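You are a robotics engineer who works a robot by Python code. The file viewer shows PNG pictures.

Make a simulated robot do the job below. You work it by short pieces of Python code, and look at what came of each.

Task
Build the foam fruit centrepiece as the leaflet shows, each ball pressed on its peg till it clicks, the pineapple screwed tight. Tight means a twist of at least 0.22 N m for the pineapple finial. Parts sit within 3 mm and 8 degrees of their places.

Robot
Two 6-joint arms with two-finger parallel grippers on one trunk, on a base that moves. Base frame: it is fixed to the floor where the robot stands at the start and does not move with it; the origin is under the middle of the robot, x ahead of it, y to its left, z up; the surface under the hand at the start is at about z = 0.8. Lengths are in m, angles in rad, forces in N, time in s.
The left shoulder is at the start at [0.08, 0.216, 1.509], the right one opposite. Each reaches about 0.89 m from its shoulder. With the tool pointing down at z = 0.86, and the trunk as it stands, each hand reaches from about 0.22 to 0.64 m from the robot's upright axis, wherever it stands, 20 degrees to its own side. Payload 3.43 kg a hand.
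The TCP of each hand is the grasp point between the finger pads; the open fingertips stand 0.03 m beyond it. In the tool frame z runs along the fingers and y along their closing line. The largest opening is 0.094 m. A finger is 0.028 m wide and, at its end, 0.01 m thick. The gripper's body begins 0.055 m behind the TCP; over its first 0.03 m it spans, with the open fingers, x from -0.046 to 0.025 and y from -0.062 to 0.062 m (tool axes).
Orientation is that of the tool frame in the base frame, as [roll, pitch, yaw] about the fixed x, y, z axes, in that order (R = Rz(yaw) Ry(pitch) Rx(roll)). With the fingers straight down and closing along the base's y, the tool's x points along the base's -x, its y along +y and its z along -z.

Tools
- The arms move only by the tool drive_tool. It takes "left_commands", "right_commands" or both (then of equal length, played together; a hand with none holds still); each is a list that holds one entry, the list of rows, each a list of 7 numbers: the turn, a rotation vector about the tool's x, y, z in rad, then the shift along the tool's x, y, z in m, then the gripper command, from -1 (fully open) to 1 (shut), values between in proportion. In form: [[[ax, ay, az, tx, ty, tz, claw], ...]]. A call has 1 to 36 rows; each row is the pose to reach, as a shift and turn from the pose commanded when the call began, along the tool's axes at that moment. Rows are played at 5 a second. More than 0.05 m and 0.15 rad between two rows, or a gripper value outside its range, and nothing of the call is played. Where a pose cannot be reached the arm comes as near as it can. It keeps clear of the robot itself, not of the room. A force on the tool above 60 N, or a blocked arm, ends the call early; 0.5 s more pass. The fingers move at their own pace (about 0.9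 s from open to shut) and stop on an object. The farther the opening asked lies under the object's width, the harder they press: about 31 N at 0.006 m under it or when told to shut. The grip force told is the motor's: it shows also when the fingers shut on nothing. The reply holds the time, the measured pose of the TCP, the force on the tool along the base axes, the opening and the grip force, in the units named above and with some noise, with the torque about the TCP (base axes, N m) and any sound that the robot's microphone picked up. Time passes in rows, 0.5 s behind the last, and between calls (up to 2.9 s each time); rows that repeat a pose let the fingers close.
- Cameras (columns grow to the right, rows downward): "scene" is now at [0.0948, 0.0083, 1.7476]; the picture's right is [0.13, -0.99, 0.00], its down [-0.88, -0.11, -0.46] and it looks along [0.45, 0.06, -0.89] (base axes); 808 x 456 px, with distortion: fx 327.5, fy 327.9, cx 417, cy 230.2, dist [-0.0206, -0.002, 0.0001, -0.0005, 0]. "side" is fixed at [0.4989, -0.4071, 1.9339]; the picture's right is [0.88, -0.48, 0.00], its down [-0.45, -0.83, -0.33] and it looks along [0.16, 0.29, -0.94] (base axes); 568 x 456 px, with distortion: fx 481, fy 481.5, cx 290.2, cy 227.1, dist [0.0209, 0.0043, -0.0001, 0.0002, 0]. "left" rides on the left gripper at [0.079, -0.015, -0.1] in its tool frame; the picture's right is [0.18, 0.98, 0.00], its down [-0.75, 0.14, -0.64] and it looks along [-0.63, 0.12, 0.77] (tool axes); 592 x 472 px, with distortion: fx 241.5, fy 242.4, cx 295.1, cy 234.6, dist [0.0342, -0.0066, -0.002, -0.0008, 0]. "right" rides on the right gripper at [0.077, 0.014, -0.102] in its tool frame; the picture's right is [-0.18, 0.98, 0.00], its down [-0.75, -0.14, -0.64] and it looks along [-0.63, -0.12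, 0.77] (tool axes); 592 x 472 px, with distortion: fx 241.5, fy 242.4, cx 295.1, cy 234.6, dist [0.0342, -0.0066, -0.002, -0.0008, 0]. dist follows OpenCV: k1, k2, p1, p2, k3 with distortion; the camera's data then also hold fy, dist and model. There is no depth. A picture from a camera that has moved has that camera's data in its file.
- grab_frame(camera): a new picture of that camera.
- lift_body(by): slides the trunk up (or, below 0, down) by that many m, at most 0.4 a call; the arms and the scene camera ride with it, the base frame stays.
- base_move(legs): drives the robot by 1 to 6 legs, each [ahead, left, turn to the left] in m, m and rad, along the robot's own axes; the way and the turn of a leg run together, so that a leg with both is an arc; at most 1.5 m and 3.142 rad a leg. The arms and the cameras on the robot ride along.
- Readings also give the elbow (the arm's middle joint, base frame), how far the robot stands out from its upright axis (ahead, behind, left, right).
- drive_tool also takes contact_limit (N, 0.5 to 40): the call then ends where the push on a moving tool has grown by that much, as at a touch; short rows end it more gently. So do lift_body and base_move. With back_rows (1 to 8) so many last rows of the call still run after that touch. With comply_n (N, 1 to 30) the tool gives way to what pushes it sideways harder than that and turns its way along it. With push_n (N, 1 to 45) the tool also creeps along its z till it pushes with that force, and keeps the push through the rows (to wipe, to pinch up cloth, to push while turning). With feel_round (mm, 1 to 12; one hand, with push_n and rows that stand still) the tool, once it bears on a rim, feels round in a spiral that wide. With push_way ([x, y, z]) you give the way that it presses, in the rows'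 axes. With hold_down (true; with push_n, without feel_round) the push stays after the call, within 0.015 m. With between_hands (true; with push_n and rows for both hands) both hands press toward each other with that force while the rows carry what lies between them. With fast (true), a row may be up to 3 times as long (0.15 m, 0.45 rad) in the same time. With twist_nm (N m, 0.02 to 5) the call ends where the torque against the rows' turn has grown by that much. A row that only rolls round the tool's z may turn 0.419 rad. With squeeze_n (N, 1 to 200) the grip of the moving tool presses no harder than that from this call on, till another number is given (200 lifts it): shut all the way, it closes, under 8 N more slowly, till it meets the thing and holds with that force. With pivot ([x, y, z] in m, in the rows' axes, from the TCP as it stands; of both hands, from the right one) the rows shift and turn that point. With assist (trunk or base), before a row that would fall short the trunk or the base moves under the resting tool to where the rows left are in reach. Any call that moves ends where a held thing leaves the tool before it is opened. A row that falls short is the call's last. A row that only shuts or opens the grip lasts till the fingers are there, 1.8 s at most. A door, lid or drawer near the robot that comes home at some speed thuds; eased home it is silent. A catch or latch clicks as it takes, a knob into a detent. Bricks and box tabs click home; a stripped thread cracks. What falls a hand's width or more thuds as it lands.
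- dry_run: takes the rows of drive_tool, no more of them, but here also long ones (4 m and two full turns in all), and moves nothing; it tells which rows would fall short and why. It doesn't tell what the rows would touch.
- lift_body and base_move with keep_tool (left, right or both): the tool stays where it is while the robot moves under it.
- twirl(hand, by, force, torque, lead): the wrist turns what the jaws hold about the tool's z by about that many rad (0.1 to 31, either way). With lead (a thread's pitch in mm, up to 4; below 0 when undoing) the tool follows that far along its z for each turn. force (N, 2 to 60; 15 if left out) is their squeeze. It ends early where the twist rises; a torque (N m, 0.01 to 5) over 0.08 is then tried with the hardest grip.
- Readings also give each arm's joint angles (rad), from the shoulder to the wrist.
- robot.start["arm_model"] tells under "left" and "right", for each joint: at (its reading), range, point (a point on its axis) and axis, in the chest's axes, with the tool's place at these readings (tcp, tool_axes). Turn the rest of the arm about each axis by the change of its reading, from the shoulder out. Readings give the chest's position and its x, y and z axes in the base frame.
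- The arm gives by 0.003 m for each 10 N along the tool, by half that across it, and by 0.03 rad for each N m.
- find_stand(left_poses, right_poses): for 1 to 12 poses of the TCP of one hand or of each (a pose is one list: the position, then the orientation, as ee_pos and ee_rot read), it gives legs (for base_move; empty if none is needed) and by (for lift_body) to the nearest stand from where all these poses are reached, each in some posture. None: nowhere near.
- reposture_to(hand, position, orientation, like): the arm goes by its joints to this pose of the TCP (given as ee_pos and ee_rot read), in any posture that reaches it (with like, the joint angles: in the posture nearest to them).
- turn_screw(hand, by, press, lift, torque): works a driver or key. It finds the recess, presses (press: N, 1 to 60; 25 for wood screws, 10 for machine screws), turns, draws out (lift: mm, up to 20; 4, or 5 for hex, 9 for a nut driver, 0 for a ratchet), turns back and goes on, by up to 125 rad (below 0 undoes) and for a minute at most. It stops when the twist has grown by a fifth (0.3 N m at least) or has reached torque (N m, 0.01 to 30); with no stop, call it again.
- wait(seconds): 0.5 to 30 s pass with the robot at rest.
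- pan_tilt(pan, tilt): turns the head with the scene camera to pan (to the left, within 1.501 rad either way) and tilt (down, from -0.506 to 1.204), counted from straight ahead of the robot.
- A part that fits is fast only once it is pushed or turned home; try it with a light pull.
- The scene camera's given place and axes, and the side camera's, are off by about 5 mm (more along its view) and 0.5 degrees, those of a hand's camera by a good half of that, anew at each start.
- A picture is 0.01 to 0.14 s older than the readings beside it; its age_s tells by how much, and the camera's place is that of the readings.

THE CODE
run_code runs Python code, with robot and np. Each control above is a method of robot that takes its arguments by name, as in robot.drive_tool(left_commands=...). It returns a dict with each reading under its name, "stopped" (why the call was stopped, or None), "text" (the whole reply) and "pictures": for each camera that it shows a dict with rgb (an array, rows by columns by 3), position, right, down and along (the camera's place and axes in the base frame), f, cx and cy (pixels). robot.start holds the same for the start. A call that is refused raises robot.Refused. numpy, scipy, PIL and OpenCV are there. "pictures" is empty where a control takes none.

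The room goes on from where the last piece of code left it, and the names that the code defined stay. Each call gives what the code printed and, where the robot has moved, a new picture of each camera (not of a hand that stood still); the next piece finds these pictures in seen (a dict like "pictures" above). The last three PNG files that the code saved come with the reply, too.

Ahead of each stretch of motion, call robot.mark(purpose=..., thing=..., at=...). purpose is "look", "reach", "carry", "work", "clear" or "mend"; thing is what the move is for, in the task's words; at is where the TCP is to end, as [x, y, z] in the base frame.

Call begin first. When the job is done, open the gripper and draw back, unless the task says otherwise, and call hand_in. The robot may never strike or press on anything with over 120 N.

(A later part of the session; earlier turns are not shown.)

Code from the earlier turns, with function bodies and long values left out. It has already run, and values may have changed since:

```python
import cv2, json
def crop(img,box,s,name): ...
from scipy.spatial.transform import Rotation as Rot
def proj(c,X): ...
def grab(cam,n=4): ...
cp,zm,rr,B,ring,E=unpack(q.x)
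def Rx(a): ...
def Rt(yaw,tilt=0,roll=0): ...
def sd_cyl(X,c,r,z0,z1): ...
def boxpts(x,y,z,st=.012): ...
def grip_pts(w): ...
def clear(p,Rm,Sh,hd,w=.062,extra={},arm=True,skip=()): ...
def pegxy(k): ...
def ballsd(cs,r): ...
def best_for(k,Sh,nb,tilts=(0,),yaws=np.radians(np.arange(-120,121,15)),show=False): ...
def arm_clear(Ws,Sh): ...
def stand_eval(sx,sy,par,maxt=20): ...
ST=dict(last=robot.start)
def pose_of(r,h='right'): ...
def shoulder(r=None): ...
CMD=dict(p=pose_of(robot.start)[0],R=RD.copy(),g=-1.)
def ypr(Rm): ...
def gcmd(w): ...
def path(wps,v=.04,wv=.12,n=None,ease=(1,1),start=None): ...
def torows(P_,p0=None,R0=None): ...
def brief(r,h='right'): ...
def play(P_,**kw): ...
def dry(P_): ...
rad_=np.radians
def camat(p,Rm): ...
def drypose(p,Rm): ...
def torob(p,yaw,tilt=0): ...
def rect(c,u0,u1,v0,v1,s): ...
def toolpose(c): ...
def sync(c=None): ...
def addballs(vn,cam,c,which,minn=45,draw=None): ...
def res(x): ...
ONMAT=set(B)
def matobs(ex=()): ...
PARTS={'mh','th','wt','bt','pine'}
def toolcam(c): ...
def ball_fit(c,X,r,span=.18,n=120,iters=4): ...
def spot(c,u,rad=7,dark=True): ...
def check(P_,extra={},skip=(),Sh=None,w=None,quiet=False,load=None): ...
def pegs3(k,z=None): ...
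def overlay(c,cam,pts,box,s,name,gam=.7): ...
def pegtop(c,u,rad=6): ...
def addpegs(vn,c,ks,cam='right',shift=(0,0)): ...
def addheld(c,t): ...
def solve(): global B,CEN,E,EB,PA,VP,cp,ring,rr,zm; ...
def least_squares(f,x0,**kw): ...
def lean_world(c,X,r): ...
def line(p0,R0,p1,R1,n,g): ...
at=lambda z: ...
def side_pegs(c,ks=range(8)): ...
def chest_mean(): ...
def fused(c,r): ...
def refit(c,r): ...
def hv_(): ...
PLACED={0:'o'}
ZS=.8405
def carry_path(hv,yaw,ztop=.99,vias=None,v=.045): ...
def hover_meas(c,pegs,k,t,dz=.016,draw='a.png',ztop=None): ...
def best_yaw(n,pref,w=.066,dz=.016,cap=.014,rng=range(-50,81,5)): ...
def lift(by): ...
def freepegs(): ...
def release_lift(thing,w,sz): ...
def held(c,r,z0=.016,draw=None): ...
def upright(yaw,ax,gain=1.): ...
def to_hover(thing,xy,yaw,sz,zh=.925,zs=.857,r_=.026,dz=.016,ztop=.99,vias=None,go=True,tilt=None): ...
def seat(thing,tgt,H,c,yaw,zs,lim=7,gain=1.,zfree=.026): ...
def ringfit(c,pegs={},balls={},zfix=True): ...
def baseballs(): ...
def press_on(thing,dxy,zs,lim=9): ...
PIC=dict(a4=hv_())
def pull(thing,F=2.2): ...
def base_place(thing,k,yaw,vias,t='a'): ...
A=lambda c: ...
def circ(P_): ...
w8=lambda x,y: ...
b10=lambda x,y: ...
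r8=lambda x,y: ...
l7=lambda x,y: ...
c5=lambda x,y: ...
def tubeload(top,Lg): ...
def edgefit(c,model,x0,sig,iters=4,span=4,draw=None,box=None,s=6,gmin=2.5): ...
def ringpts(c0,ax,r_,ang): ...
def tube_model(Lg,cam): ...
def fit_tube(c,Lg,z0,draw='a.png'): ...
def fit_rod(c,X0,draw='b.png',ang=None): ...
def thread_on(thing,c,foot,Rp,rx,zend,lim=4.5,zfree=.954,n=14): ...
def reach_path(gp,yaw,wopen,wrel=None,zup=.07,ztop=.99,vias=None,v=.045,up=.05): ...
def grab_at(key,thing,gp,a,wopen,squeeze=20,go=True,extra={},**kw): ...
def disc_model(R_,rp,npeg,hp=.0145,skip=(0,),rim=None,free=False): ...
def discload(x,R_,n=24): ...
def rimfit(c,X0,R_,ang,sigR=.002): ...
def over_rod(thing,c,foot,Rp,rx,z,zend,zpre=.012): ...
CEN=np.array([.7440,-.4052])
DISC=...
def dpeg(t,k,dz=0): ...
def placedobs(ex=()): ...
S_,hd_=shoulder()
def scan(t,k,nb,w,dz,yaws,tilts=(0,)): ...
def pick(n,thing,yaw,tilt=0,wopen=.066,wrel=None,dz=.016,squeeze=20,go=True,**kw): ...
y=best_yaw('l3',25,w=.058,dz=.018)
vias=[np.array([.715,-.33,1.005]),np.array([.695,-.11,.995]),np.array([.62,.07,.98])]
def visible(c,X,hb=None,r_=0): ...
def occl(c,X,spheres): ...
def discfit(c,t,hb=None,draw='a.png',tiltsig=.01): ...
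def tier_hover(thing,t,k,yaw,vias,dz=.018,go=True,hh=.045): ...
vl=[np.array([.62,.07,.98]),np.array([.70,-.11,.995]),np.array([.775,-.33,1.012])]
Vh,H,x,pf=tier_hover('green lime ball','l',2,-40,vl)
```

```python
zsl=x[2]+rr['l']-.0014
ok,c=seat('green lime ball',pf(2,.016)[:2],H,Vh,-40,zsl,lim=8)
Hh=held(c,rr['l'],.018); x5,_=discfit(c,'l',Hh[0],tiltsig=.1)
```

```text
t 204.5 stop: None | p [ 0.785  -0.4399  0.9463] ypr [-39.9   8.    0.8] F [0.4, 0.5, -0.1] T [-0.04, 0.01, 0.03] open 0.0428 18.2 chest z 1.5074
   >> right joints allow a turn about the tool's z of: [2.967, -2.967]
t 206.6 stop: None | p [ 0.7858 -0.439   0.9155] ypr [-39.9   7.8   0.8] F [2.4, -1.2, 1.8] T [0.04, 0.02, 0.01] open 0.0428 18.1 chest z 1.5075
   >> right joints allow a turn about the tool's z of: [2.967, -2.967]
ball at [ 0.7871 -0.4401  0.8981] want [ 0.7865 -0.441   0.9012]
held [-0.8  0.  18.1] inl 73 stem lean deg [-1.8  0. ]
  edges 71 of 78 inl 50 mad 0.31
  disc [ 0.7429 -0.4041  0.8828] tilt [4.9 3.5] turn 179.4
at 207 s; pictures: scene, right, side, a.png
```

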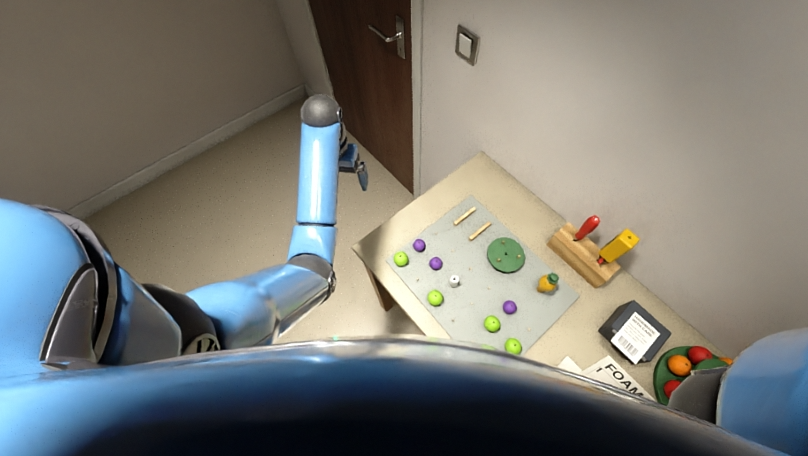

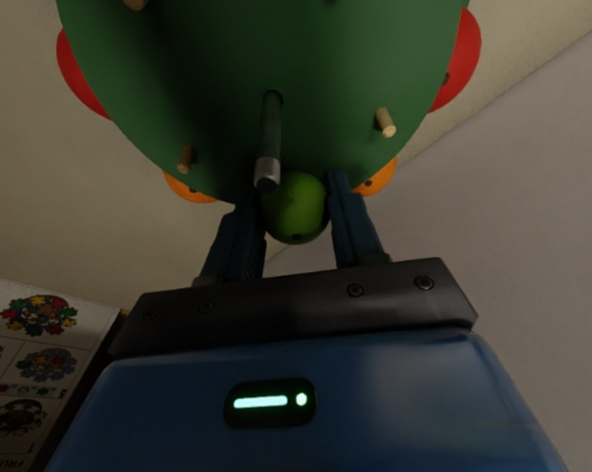

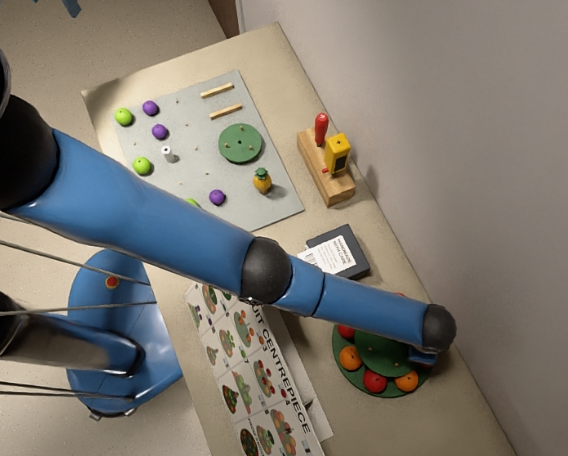

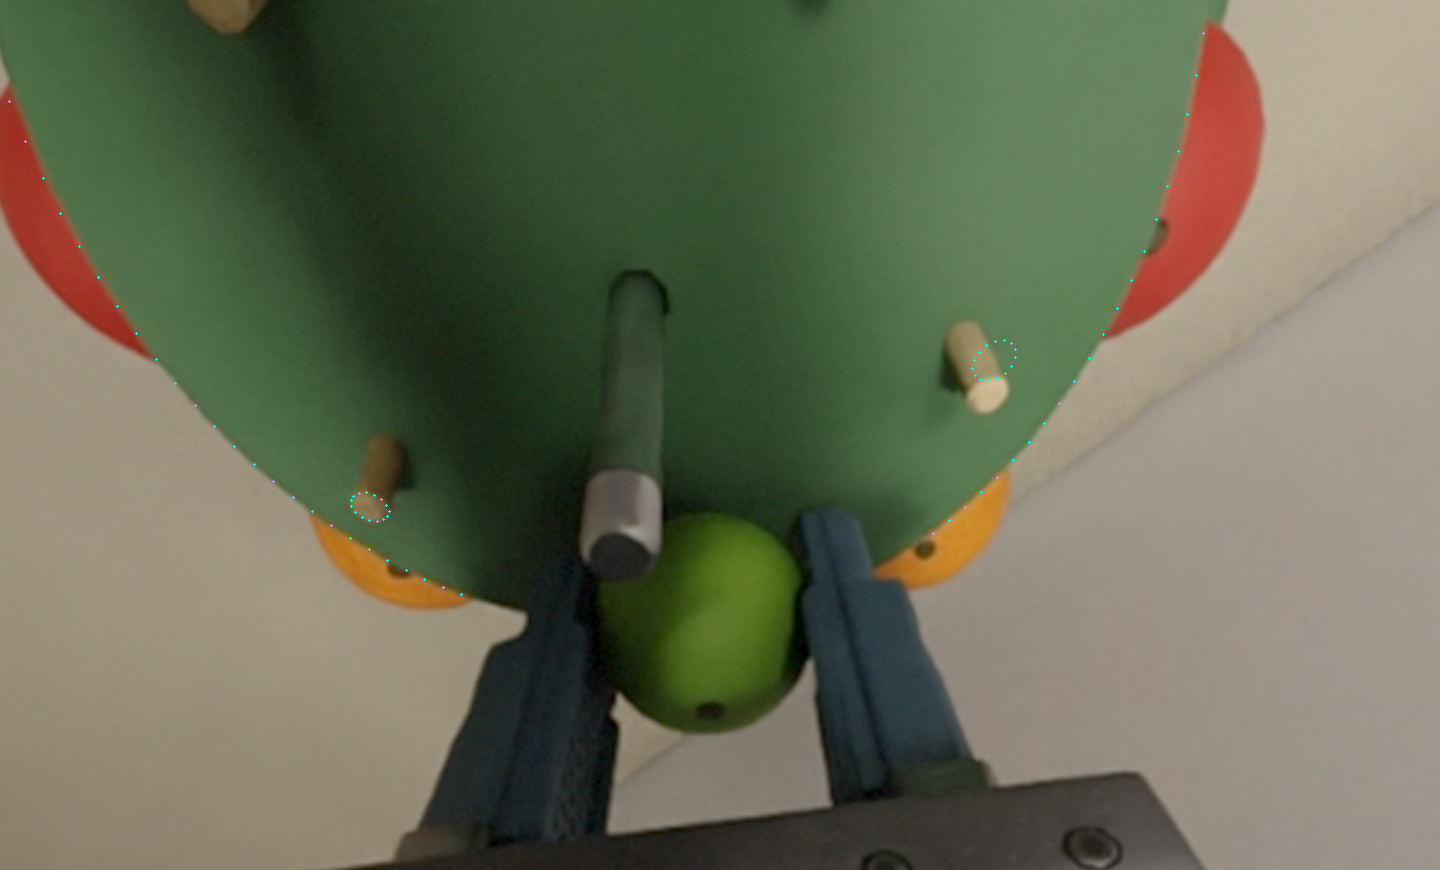

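```python
def discfit(c,t,hb=None,draw='a.png',tiltsig=.01,init=None,span=5):
    d=DISC[t]; ca=A(c); p_,R_=toolpose(c); r_=rr[t]
    def full(x):
        c0=x[:3]; M=Rot.from_rotvec([x[3],x[4],0]).as_matrix(); ax=M[:,2]; parts=[ringpts(c0,ax,d['R'],np.radians(np.arange(0,360,3)))]; own=[-1]*120
        for k in range(d['n']):
            a=x[5]+2*np.pi*k/d['n']; f=lambda h:c0+M@np.array([d['rp']*np.cos(a),d['rp']*np.sin(a),h])
            if k in d['on']:
                s=f(r_-.0014); v=s-ca['position']; D_=np.linalg.norm(v); v/=D_; parts.append(ringpts(s-v*r_**2/D_,v,r_*np.sqrt(1-r_**2/D_**2),np.radians(np.arange(0,360,12)))); own+=[k]*30
            else: parts.append(ringpts(f(.016),ax,.003,np.radians(np.arange(0,360,24)))); own+=[-1]*15
        return np.vstack([p[0] for p in parts]),np.vstack([p[1] for p in parts]),np.array(own)
    x0=np.r_[d['c'],d['z'],0,0,d['th']] if init is None else np.array(init); X,_,own=full(x0); keep=visible(ca,X)
    if hb is not None: keep&=occl(ca,X,[(p_+R_@hb,r_)])
    for k in d['on']: keep&=occl(ca,X,[(dpeg(t,k,r_-.001),r_)])|(own==k)
    rad=X[:120,:2]-d['c']; keep[:120]&=((ca['position'][:2]-X[:120,:2])*rad).sum(1)/d['R']<.012
    def m(x): f_=full(x); return f_[0][keep],f_[1][keep]
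    x=edgefit(ca,m,x0,[.004,.004,.0012,tiltsig,tiltsig,.06],span=span,iters=5,draw=draw,box=(60,0,540,290),s=3)
    M=Rot.from_rotvec([x[3],x[4],0]).as_matrix(); print('  disc',x[:3],'tilt',np.degrees(x[3:5]).round(1),'turn %.1f'%np.degrees(x[5]))
    return x,(lambda k,h:x[:3]+M@np.array([d['rp']*np.cos(x[5]+2*np.pi*k/d['n']),d['rp']*np.sin(x[5]+2*np.pi*k/d['n']),h]))
def tipped(x,k,t,deg):
    a=x[5]+2*np.pi*k/DISC[t]['n']; y=np.array(x); y[3:5]=rad_(deg)*np.array([-np.sin(a),np.cos(a)]); y[2]+=.011*rad_(deg); return y
for dg in (4,6):
    x5,pf5=discfit(c,'l',Hh[0],tiltsig=.05,init=tipped(x,2,'l',dg))
    p_,R_=toolpose(c); print('seat pos',pf5(2,rr['l']-.0014),'ball',p_+R_@Hh[0],'axis',R_@Hh[2])
```

```text
edges 81 of 81 inl 72 mad 0.20
  disc [ 0.7456 -0.4049  0.8824] tilt [5.5 6. ] turn 175.7
seat pos [ 0.7886 -0.4415  0.8948] ball [ 0.7875 -0.4405  0.8977] axis [ 0.0249 -0.0203  0.9995]
  edges 83 of 83 inl 74 mad 0.21
  disc [ 0.7457 -0.4049  0.8824] tilt [5.4 6. ] turn 175.7
seat pos [ 0.7886 -0.4415  0.8948] ball [ 0.7875 -0.4405  0.8977] axis [ 0.0249 -0.0203  0.9995]
at 207 s; pictures: a.png
```

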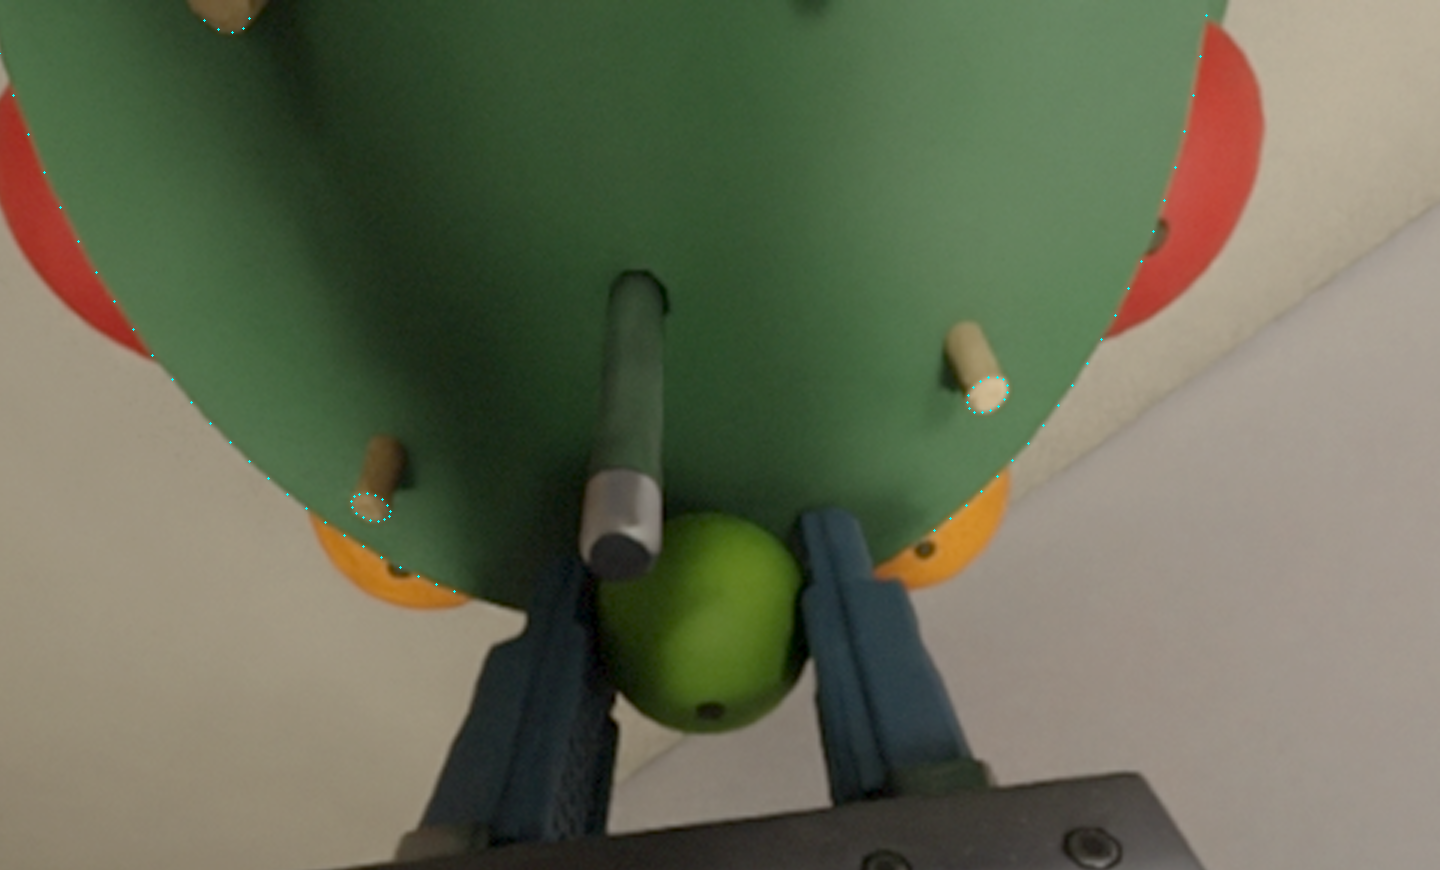

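```python
def about(p,Rm,hb,w,shift):
    M=Rot.from_rotvec(w).as_matrix(); c0=p+Rm@hb+shift; return c0-M@Rm@hb,M@Rm
w=x5[3:5]/np.linalg.norm(x5[3:5]); hb=Hh[0]
rows=[about(CMD['p'],CMD['R'],hb,np.r_[w,0]*rad_(2)*min(1,f*2),np.array([.0014,-.0012,0])*min(1,f*2)+[0,0,-.0052*f])+(1.,) for f in (.25,.5,.75,1,1)]
check(rows,w=.043,skip=('tube',))
robot.mark(purpose='work',thing='green lime ball',at=rows[-1][0].tolist())
r=play(rows,contact_limit=8)
c=hv_(); pp,RR=toolpose(c)
if r['stopped']: CMD['R']=rows[-1][1]; CMD['p']=np.r_[rows[-1][0][:2],pp[2]]
Hh=held(c,rr['l'],.018); x5,pf5=discfit(c,'l',Hh[0],tiltsig=.05,init=x5); print('seat pos',pf5(2,rr['l']-.0014),'ball',pp+RR@Hh[0],'axis',RR@Hh[2])
```

```text
5 rows; clear {'rod': (0.021, 0)} reach 0.682 q1 1.37 q4 0.52 q6 -1.11 q7 -0.04..-0.04
t 208.1 stop: None | p [ 0.7864 -0.4413  0.9126] ypr [-39.9   6.2   1.1] F [1.3, 0.1, 7.0] T [0.05, 0.04, -0.03] open 0.0428 18.0 chest z 1.507
   >> right joints allow a turn about the tool's z of: [2.967, -2.967] | heard: snap
held [-0.9  0.  17.9] inl 69 stem lean deg [-10.3   0.2]
  edges 79 of 79 inl 73 mad 0.20
  disc [ 0.7457 -0.4061  0.8824] tilt [6.4 7.9] turn 175.8
seat pos [ 0.7892 -0.4427  0.8927] ball [ 0.7887 -0.4426  0.8943] axis [ 0.1436 -0.1134  0.9831]
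at 208 s; pictures: scene, right, side, a.png
```

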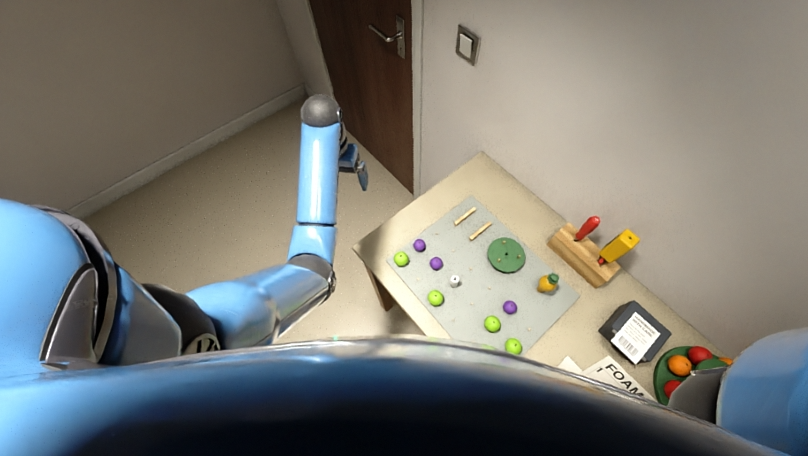

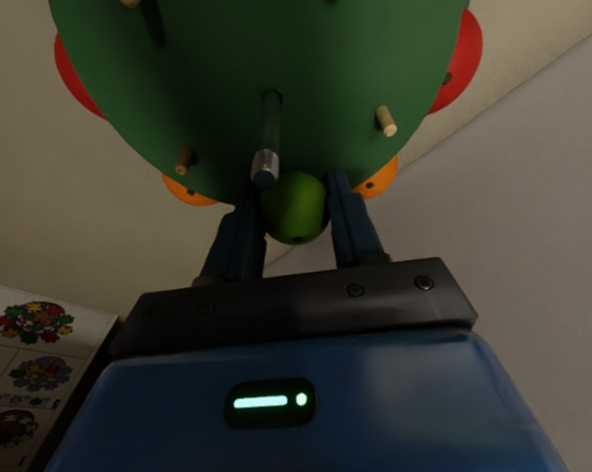

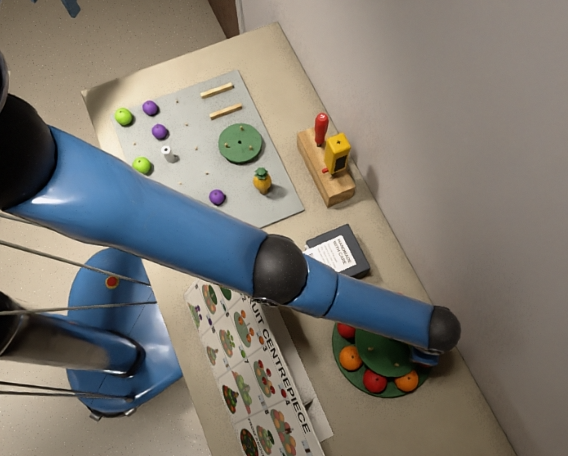

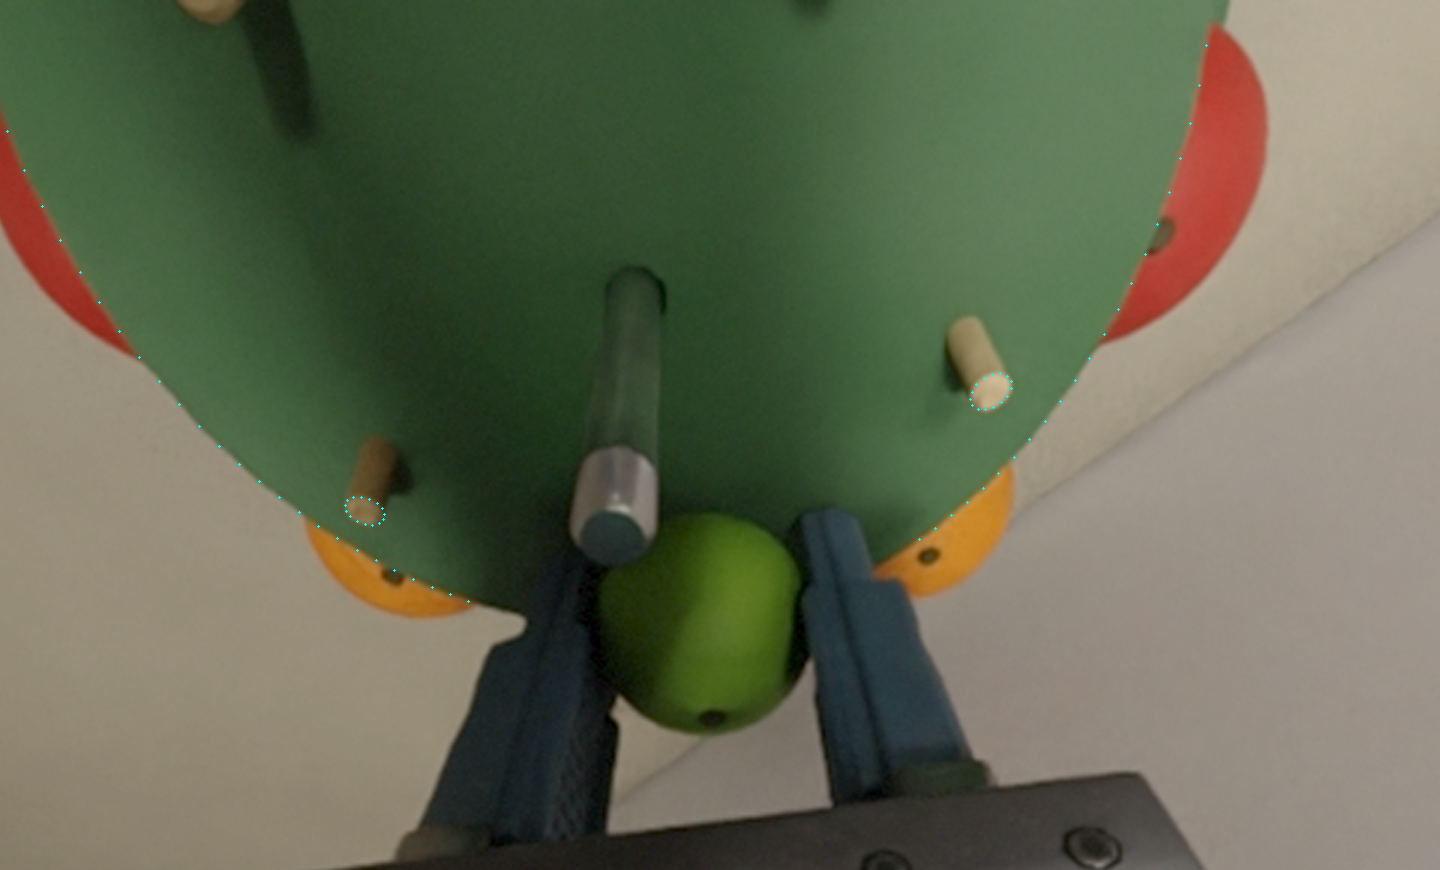

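```python
def level_pull(thing,t,k,x_level,c,Hh,xt,back=1.,extra=.002):
    pp,RR=toolpose(c); hb=Hh[0]; ballnow=pp+RR@hb; d=DISC[t]
    a=xt[5]+2*np.pi*k/d['n']; M=Rot.from_rotvec([xt[3],xt[4],0]).as_matrix(); loc=M.T@(ballnow-xt[:3])
    cen=np.r_[xt[:2],x_level[2]]; want=cen+loc+[0,0,extra]
    F=np.array(ST['last']['right_force']); shift=want-ballnow+np.r_[0,0,max(F[2],0)*.0003]
    rows=[about(CMD['p'],CMD['R'],hb,-np.r_[xt[3:5],0]*back*f,shift*f)+(1.,) for f in (.25,.55,.85,1,1,1)]
    check(rows,{k_:v for k_,v in placedobs([(t,k)]).items() if k_.startswith('on_')},w=2*rr[t],skip=('tube',)); robot.mark(purpose='work',thing=thing,at=rows[-1][0].tolist())
    r=play(rows); ST['pop']='pop' in r['text']; c2_=hv_(); H2=held(c2_,rr[t],hb[2]); xx,pf_=discfit(c2_,t,H2[0],tiltsig=.04,init=np.r_[cen+[0,0,.001],0,0,xt[5]],span=6)
    p2,R2=toolpose(c2_); print('  seat pos',pf_(k,rr[t]-.0014),'ball',p2+R2@H2[0]); return c2_,xx
c,xx=level_pull('green lime ball','l',2,x,c,Hh,x5)
```

```text
6 rows; clear {'rod': (0.016, 5)} reach 0.672 q1 1.38 q4 0.89 q6 -1.12 q7 -0.04..-0.04
t 209.4 stop: None | p [ 0.7817 -0.4372  0.9203] ypr [-40.1  16.4   1.1] F [-0.3, 0.7, -1.8] T [-0.03, -0.02, 0.0] open 0.0428 18.8 chest z 1.5066
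   >> right joints allow a turn about the tool's z of: [2.967, -2.967]
held [-1.4 -0.  18.5] inl 73 stem lean deg [-11.2  -1.5]
  edges 81 of 81 inl 72 mad 0.17
  disc [ 0.7455 -0.406   0.8827] tilt [0.2 0.3] turn 175.5
  seat pos [ 0.7867 -0.4413  0.9027] ball [ 0.7866 -0.4414  0.9038]
at 209 s; pictures: scene, right, side, a.png
```

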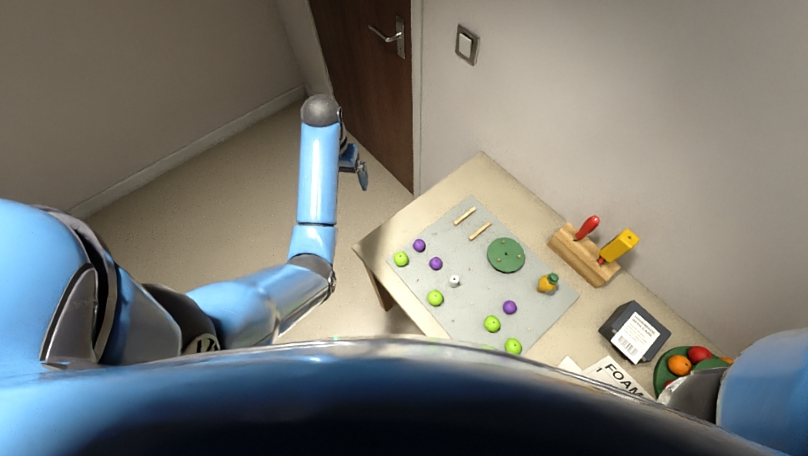

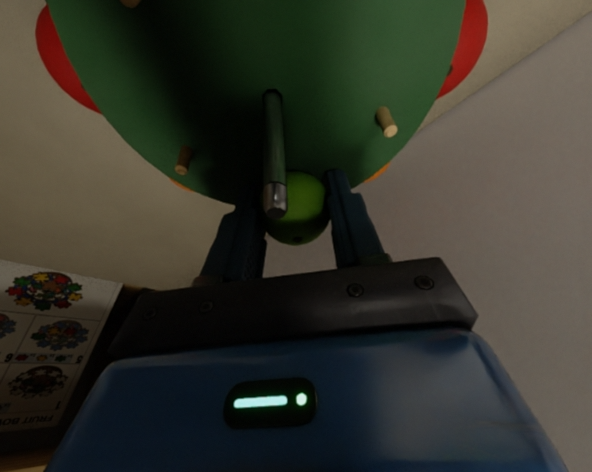

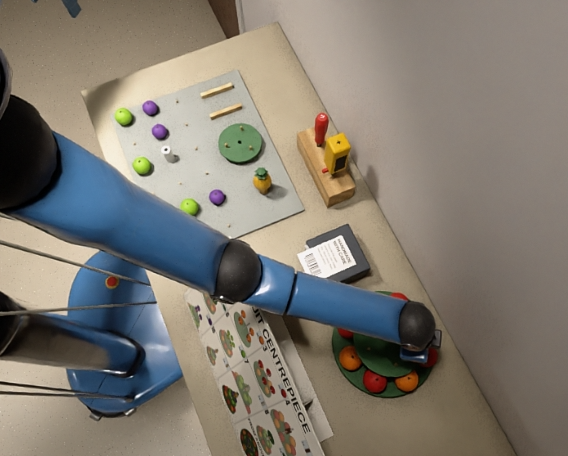

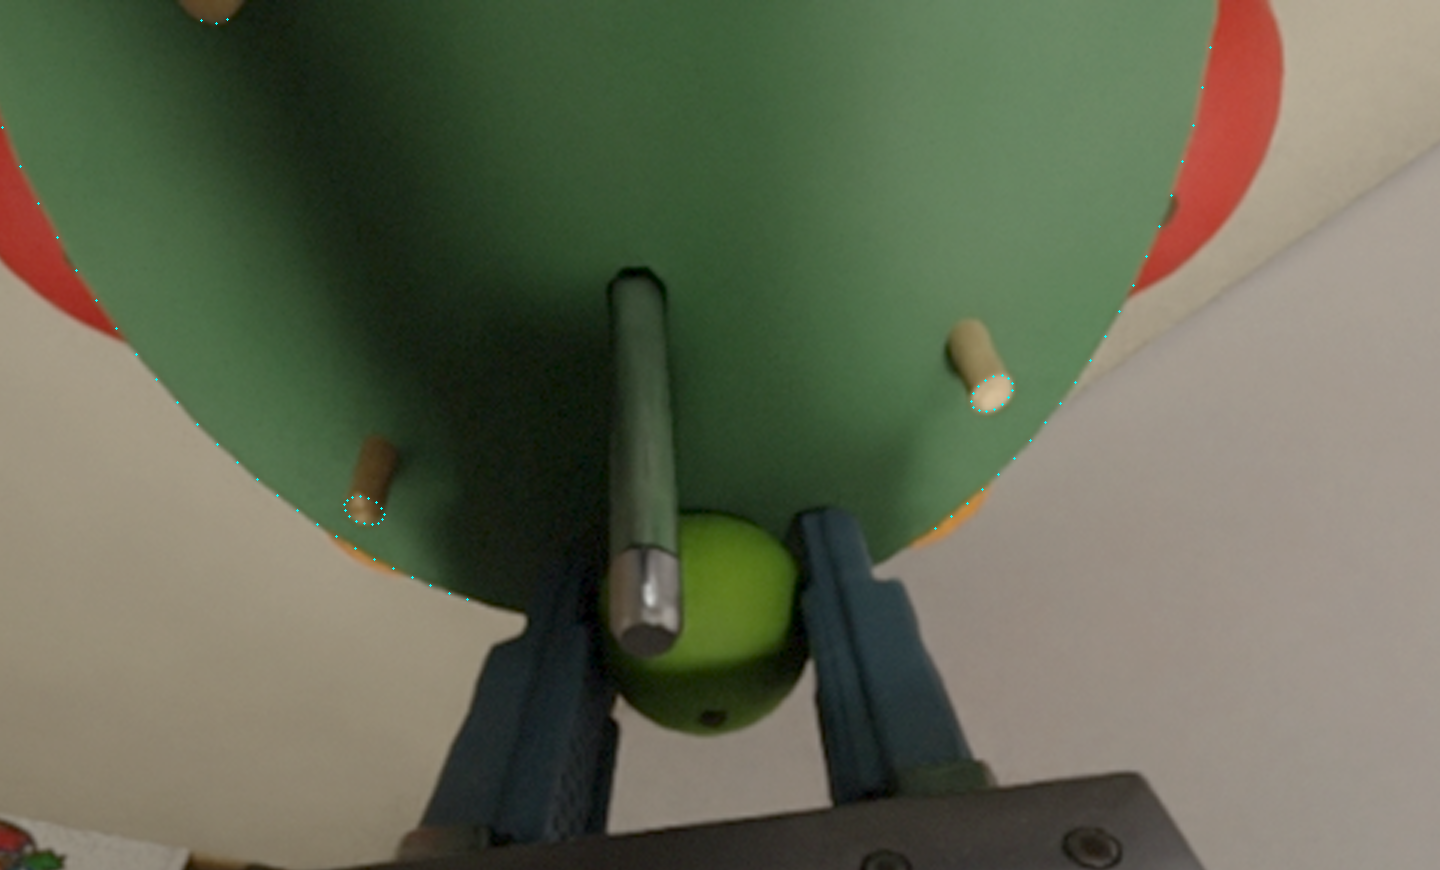

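```python
DISC['l']['on'][2]=1; ST['lastpeg']=('l',2); DISC['l']['z']=.8807; DISC['l']['c']=np.array([.7448,-.4056]); DISC['l']['th']=rad_(175.6)
y=best_yaw('l2',30,w=.058,dz=.018)
vias=[np.array([.76,-.32,1.01]),np.array([.70,-.11,.995]),np.array([.585,.03,.975])]
H,Vg=pick('l2','green lime ball',y,wopen=.058,wrel=.056,dz=.018,vias=vias,up=.08)
crop(grab('side',1)['rgb'],(320,280,450,410),6,'b.png')
Vh,H,x,pf=tier_hover('green lime ball','l',4,-42,[np.array([.585,.03,.975]),np.array([.695,-.11,.995]),np.array([.725,-.27,.995])])
```

```text
yaw l2 (0.014, 30)
21 rows; clear {'leaf': (0.042, 11), 'rod': (0.024, 3), 'ml': (0.019, 20), 'mp': (0.027, 20), 'table': (0.011, 20), 'placed': (0.042, 0), 'MID': (0.019, 0), 'pegs_l': (0.026, 0)} reach 0.637 q1 1.38 q4 2.10 q6 -1.74 q7 -0.12..0.32
t 215.7 stop: None | p [0.4958 0.1039 0.8468] ypr [30.2 -0.1  0. ] F [-0.4, 0.6, 0.1] T [-0.02, 0.0, -0.01] open 0.0428 17.2 chest z 1.5066
   >> right joints allow a turn about the tool's z of: [2.618, -3.316]
pose err [-0.8  0.6  1.7]
held [-0.1  0.  18.3] inl 94 stem lean deg [0.7 0.8]
18 rows; clear {'rod': (0.025, 17), 'ml': (0.024, 0), 'mp': (0.028, 0), 'table': (0.024, 0), 'L_rod': (0.028, 17), 'L_ml': (0.037, 0), 'L_mp': (0.034, 0), 'L_pegs_l': (0.043, 17)} reach 0.578 q1 1.30 q4 2.07 q6 -1.86 q7 0.08..0.32
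5 rows; clear {'rod': (0.025, 4), 'placed': (0.021, 4), 'MID': (0.007, 4), 'pegs_l': (0.024, 4)} reach 0.615 q1 1.30 q4 1.31 q6 -1.67 q7 0.08..0.08
t 219.8 stop: None | p [ 0.7309 -0.3531  0.9808] ypr [-42.1   0.3   0. ] F [0.8, 0.6, -1.2] T [0.02, -0.01, -0.02] open 0.0428 17.2 chest z 1.5066
   >> right joints allow a turn about the tool's z of: [2.793, -2.967]
pose err [-0.5  0.1  0.3]
held [ 0.3  0.2 17.4] inl 73 stem lean deg [0.5 1.4]
  edges 54 of 54 inl 53 mad 0.14
  disc [ 0.7452 -0.4058  0.8807] tilt [-0.1 -0. ] turn 175.4
  peg [ 0.7327 -0.3531  0.8965] off [ 0.6 -0.1 -0.2]
at 220 s; pictures: scene, right, side, b.png, a.png
```

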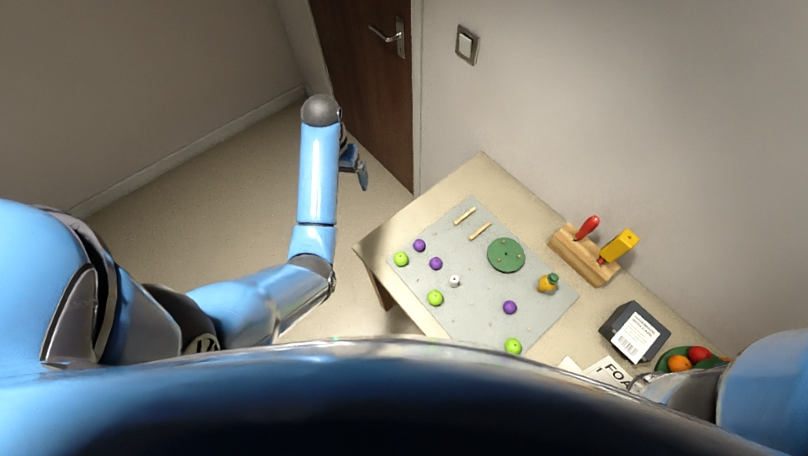

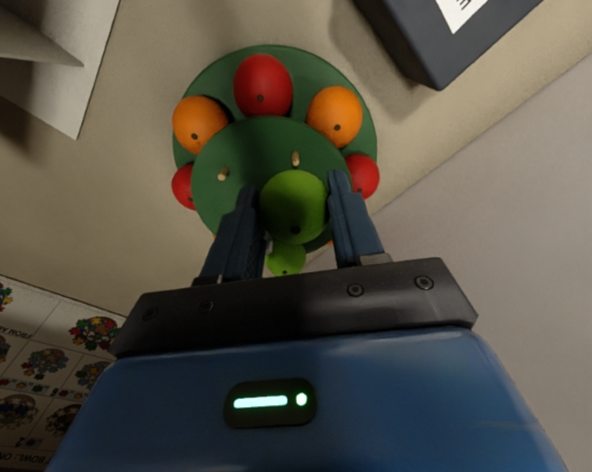

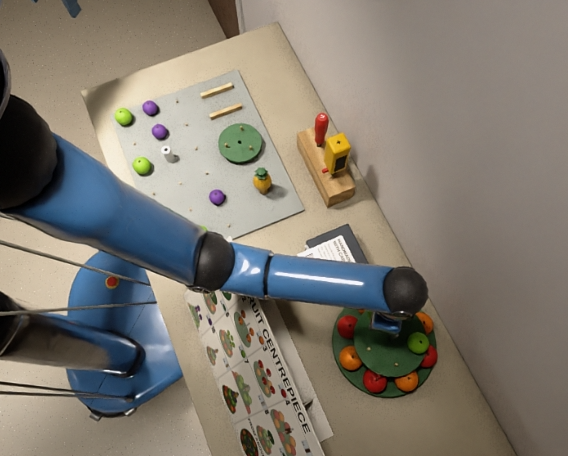

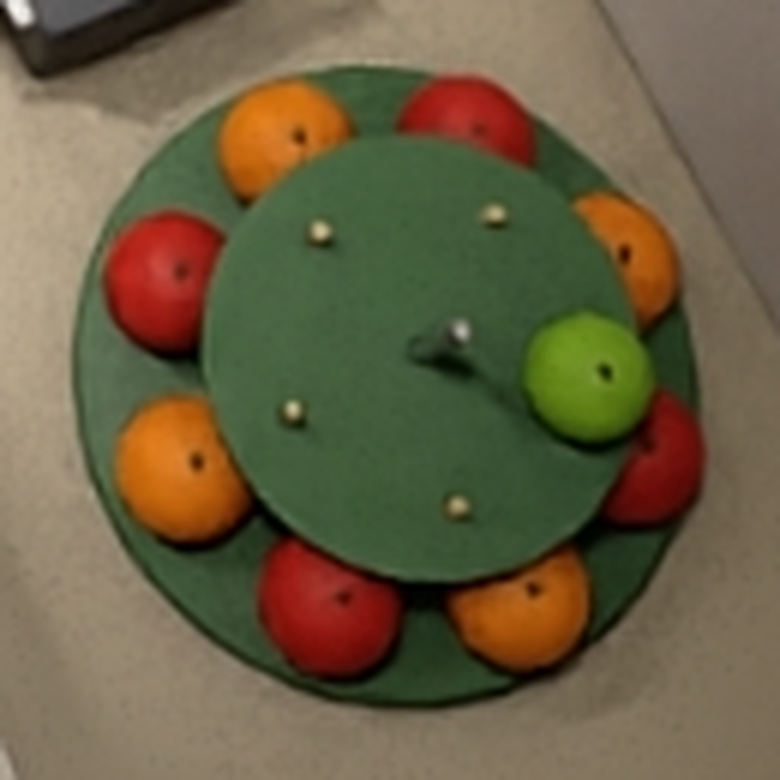

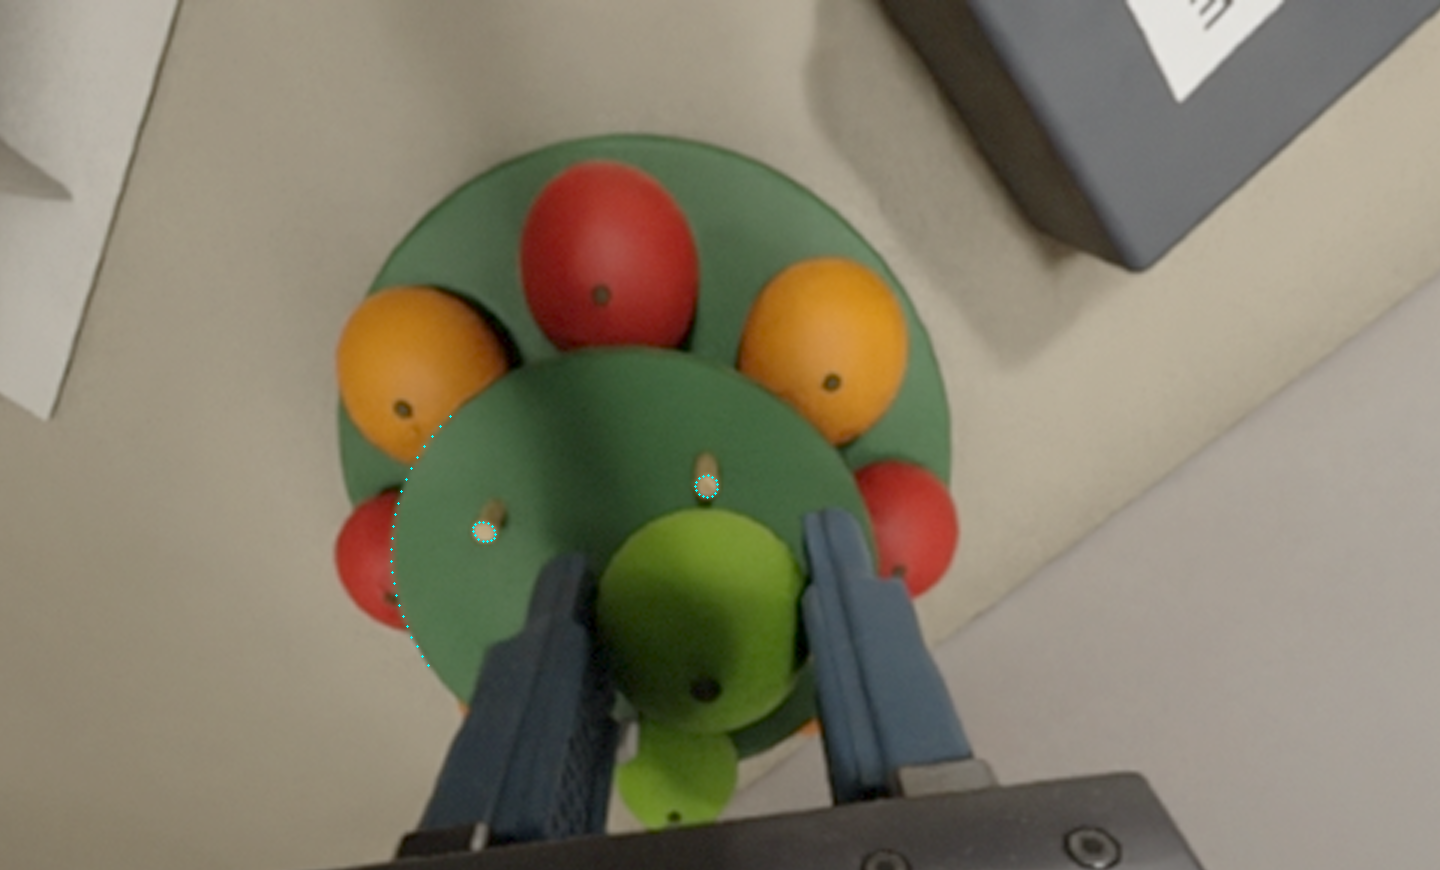

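```python
def tier_press(thing,t,k,yaw,c,H,x,pf,tip=10.,follow=.85,lim=9,deep=.0025,go=True):
    r_=rr[t]; Rp=upright(rad_(yaw),H[2]); hb=H[0]; e=toolpose(c)[0]-CMD['p']; err=.4*e; err[2]=0
    a=x[5]+2*np.pi*k/DISC[t]['n']; u=np.array([np.cos(a),np.sin(a),0]); w=np.array([-u[1],u[0],0]); ez=np.array([0,0,1.])
    s0=pf(k,.016)+ez*(r_-.0003-.016); piv=np.r_[x[:2],x[2]-.006]+.011*u
    def pose(h,f):
        M=Rot.from_rotvec(w*rad_(tip)*f).as_matrix(); b=piv+M@(s0+ez*h-piv); b=b-u*.0007*f; Rm=Rot.from_rotvec(w*rad_(tip)*f*follow).as_matrix()@Rp; return b-Rm@hb-err,Rm,1.
    rows=[pose(h,0) for h in (.021,.016,.011,.006,.0035)]+[pose(.003,f) for f in (.33,.66,1)]+[pose(.001,1),pose(-.001,1),pose(-deep,1)]
    m,qs,Dd=check(rows,{k_:v for k_,v in placedobs([(t,k)]).items() if k_.startswith('on_') or k_=='placed'},w=2*r_,skip=('tube',))
    if not go: return
    assert Dd<.682
    CMD['p']=CMD['p']+.6*e
    robot.mark(purpose='carry',thing=thing,at=pose(0,0)[0].tolist())
    r=play(path([(pose(.025,0)[0],ypr(Rp),None)],v=.025))
    robot.mark(purpose='work',thing=thing,at=pose(0,1)[0].tolist())
    r=play(rows,contact_limit=lim); c2_=hv_(); pp,RR=toolpose(c2_)
    if r['stopped']:
        i=int(r['stopped'].split('row ')[1].split()[0])-1; CMD['R']=rows[i][1]; CMD['p']=np.r_[rows[i][0][:2],pp[2]]; ST['row']=i
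    Hh=held(c2_,r_,hb[2]); best=None
    frac=np.clip((s0[2]-(pp+RR@hb)[2])/(rad_(tip)*(DISC[t]['rp']-.011)),0,1)
    xt,pft=discfit(c2_,t,hb,tiltsig=.05,init=tipped(x,k,t,tip*frac),span=6)
    print('  seat pos',pft(k,r_-.0003),'ball',pp+RR@hb); ST['rows']=rows
    return 'snap' in r['text'],c2_,(hb,Hh[1],Hh[2]),xt
Hm=(np.array([.0001,.0001,.0178]),H[1],H[2])
ok,c,Hh,xt=tier_press('green lime ball','l',4,-42,Vh,Hm,x,pf)
```

```text
11 rows; clear {'rod': (0.024, 4), 'placed': (0.01, 10)} reach 0.613 q1 1.32 q4 1.24 q6 -1.58 q7 0.06..0.12
t 221.0 stop: None | p [ 0.7327 -0.3542  0.9451] ypr [-42.   -0.3   1.7] F [-0.1, 0.1, 1.1] T [0.0, 0.02, -0.01] open 0.0428 17.4 chest z 1.5066
   >> right joints allow a turn about the tool's z of: [2.793, -2.967]
t 223.5 stop: None | p [ 0.7318 -0.3469  0.9125] ypr [-41.7   7.   -3.2] F [-3.1, 1.1, 7.9] T [-0.14, 0.05, -0.03] open 0.0429 17.9 chest z 1.5079
   >> right joints allow a turn about the tool's z of: [2.793, -3.142] | heard: snap
held [ 0.2  0.3 17.5] inl 77 stem lean deg [7.7 3.8]
  edges 40 of 40 inl 39 mad 0.10
  disc [ 0.7454 -0.4051  0.8823] tilt [-10.6  -3. ] turn 174.4
  seat pos [ 0.7329 -0.3493  0.8929] ball [ 0.7331 -0.3495  0.8954]
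at 224 s; pictures: scene, right, side, a.png
```

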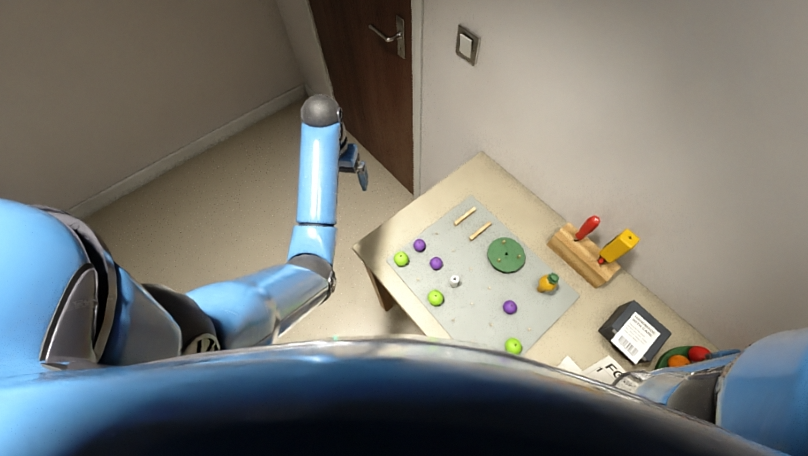

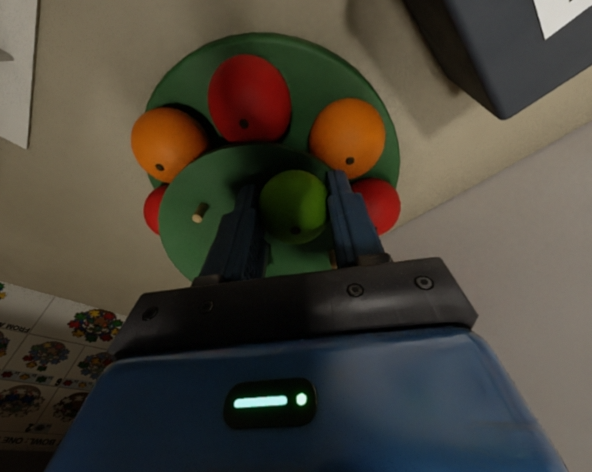

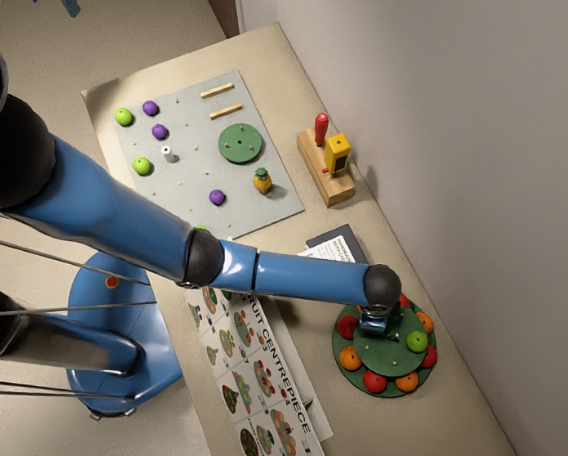

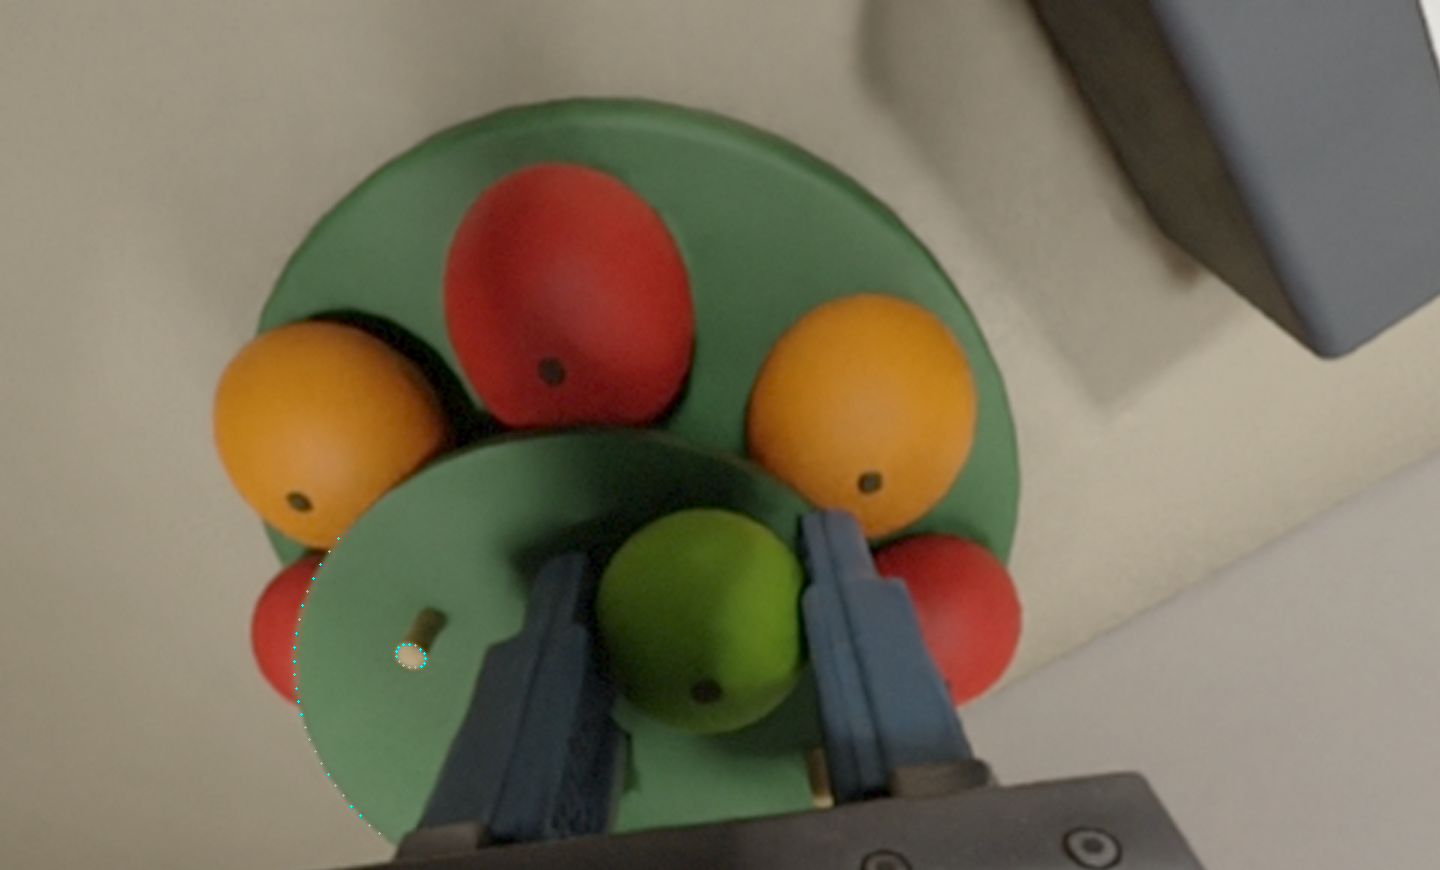

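```python
def back_level(thing,t,k,x,hb):
    pe,Re,_=ST['rows'][4]; pe=pe-[0,0,.0012]; rows=line(CMD['p'],CMD['R'],pe,Re,3,1.)+[(pe,Re,1.)]*2
    robot.mark(purpose='work',thing=thing,at=pe.tolist()); r=play(rows); ST['pop']='pop' in r['text']
    c2_=hv_(); xx,pf_=discfit(c2_,t,hb,tiltsig=.015,init=x+[0,0,.0015,0,0,0],span=6); p2,R2=toolpose(c2_)
    print('  seat pos',pf_(k,rr[t]-.0003),'ball',p2+R2@hb,'pop',ST['pop'])
    if not ST['pop']: DISC[t]['on'][k]=1; ST['lastpeg']=(t,k)
    return c2_,xx
c,xx=back_level('green lime ball','l',4,x,Hm[0])
```

```text
t 224.6 stop: None | p [ 0.7324 -0.3537  0.9234] ypr [-42.1  -0.3   1.8] F [-0.5, -0.1, -1.1] T [0.11, 0.0, 0.02] open 0.0428 17.5 chest z 1.5073
   >> right joints allow a turn about the tool's z of: [2.793, -2.967]
  edges 41 of 41 inl 40 mad 0.15
  disc [ 0.7446 -0.4066  0.882 ] tilt [-0.2 -0.3] turn 174.0
  seat pos [ 0.7333 -0.3536  0.9031] ball [ 0.7329 -0.3531  0.905 ] pop False
at 225 s; pictures: scene, right, side, a.png
```

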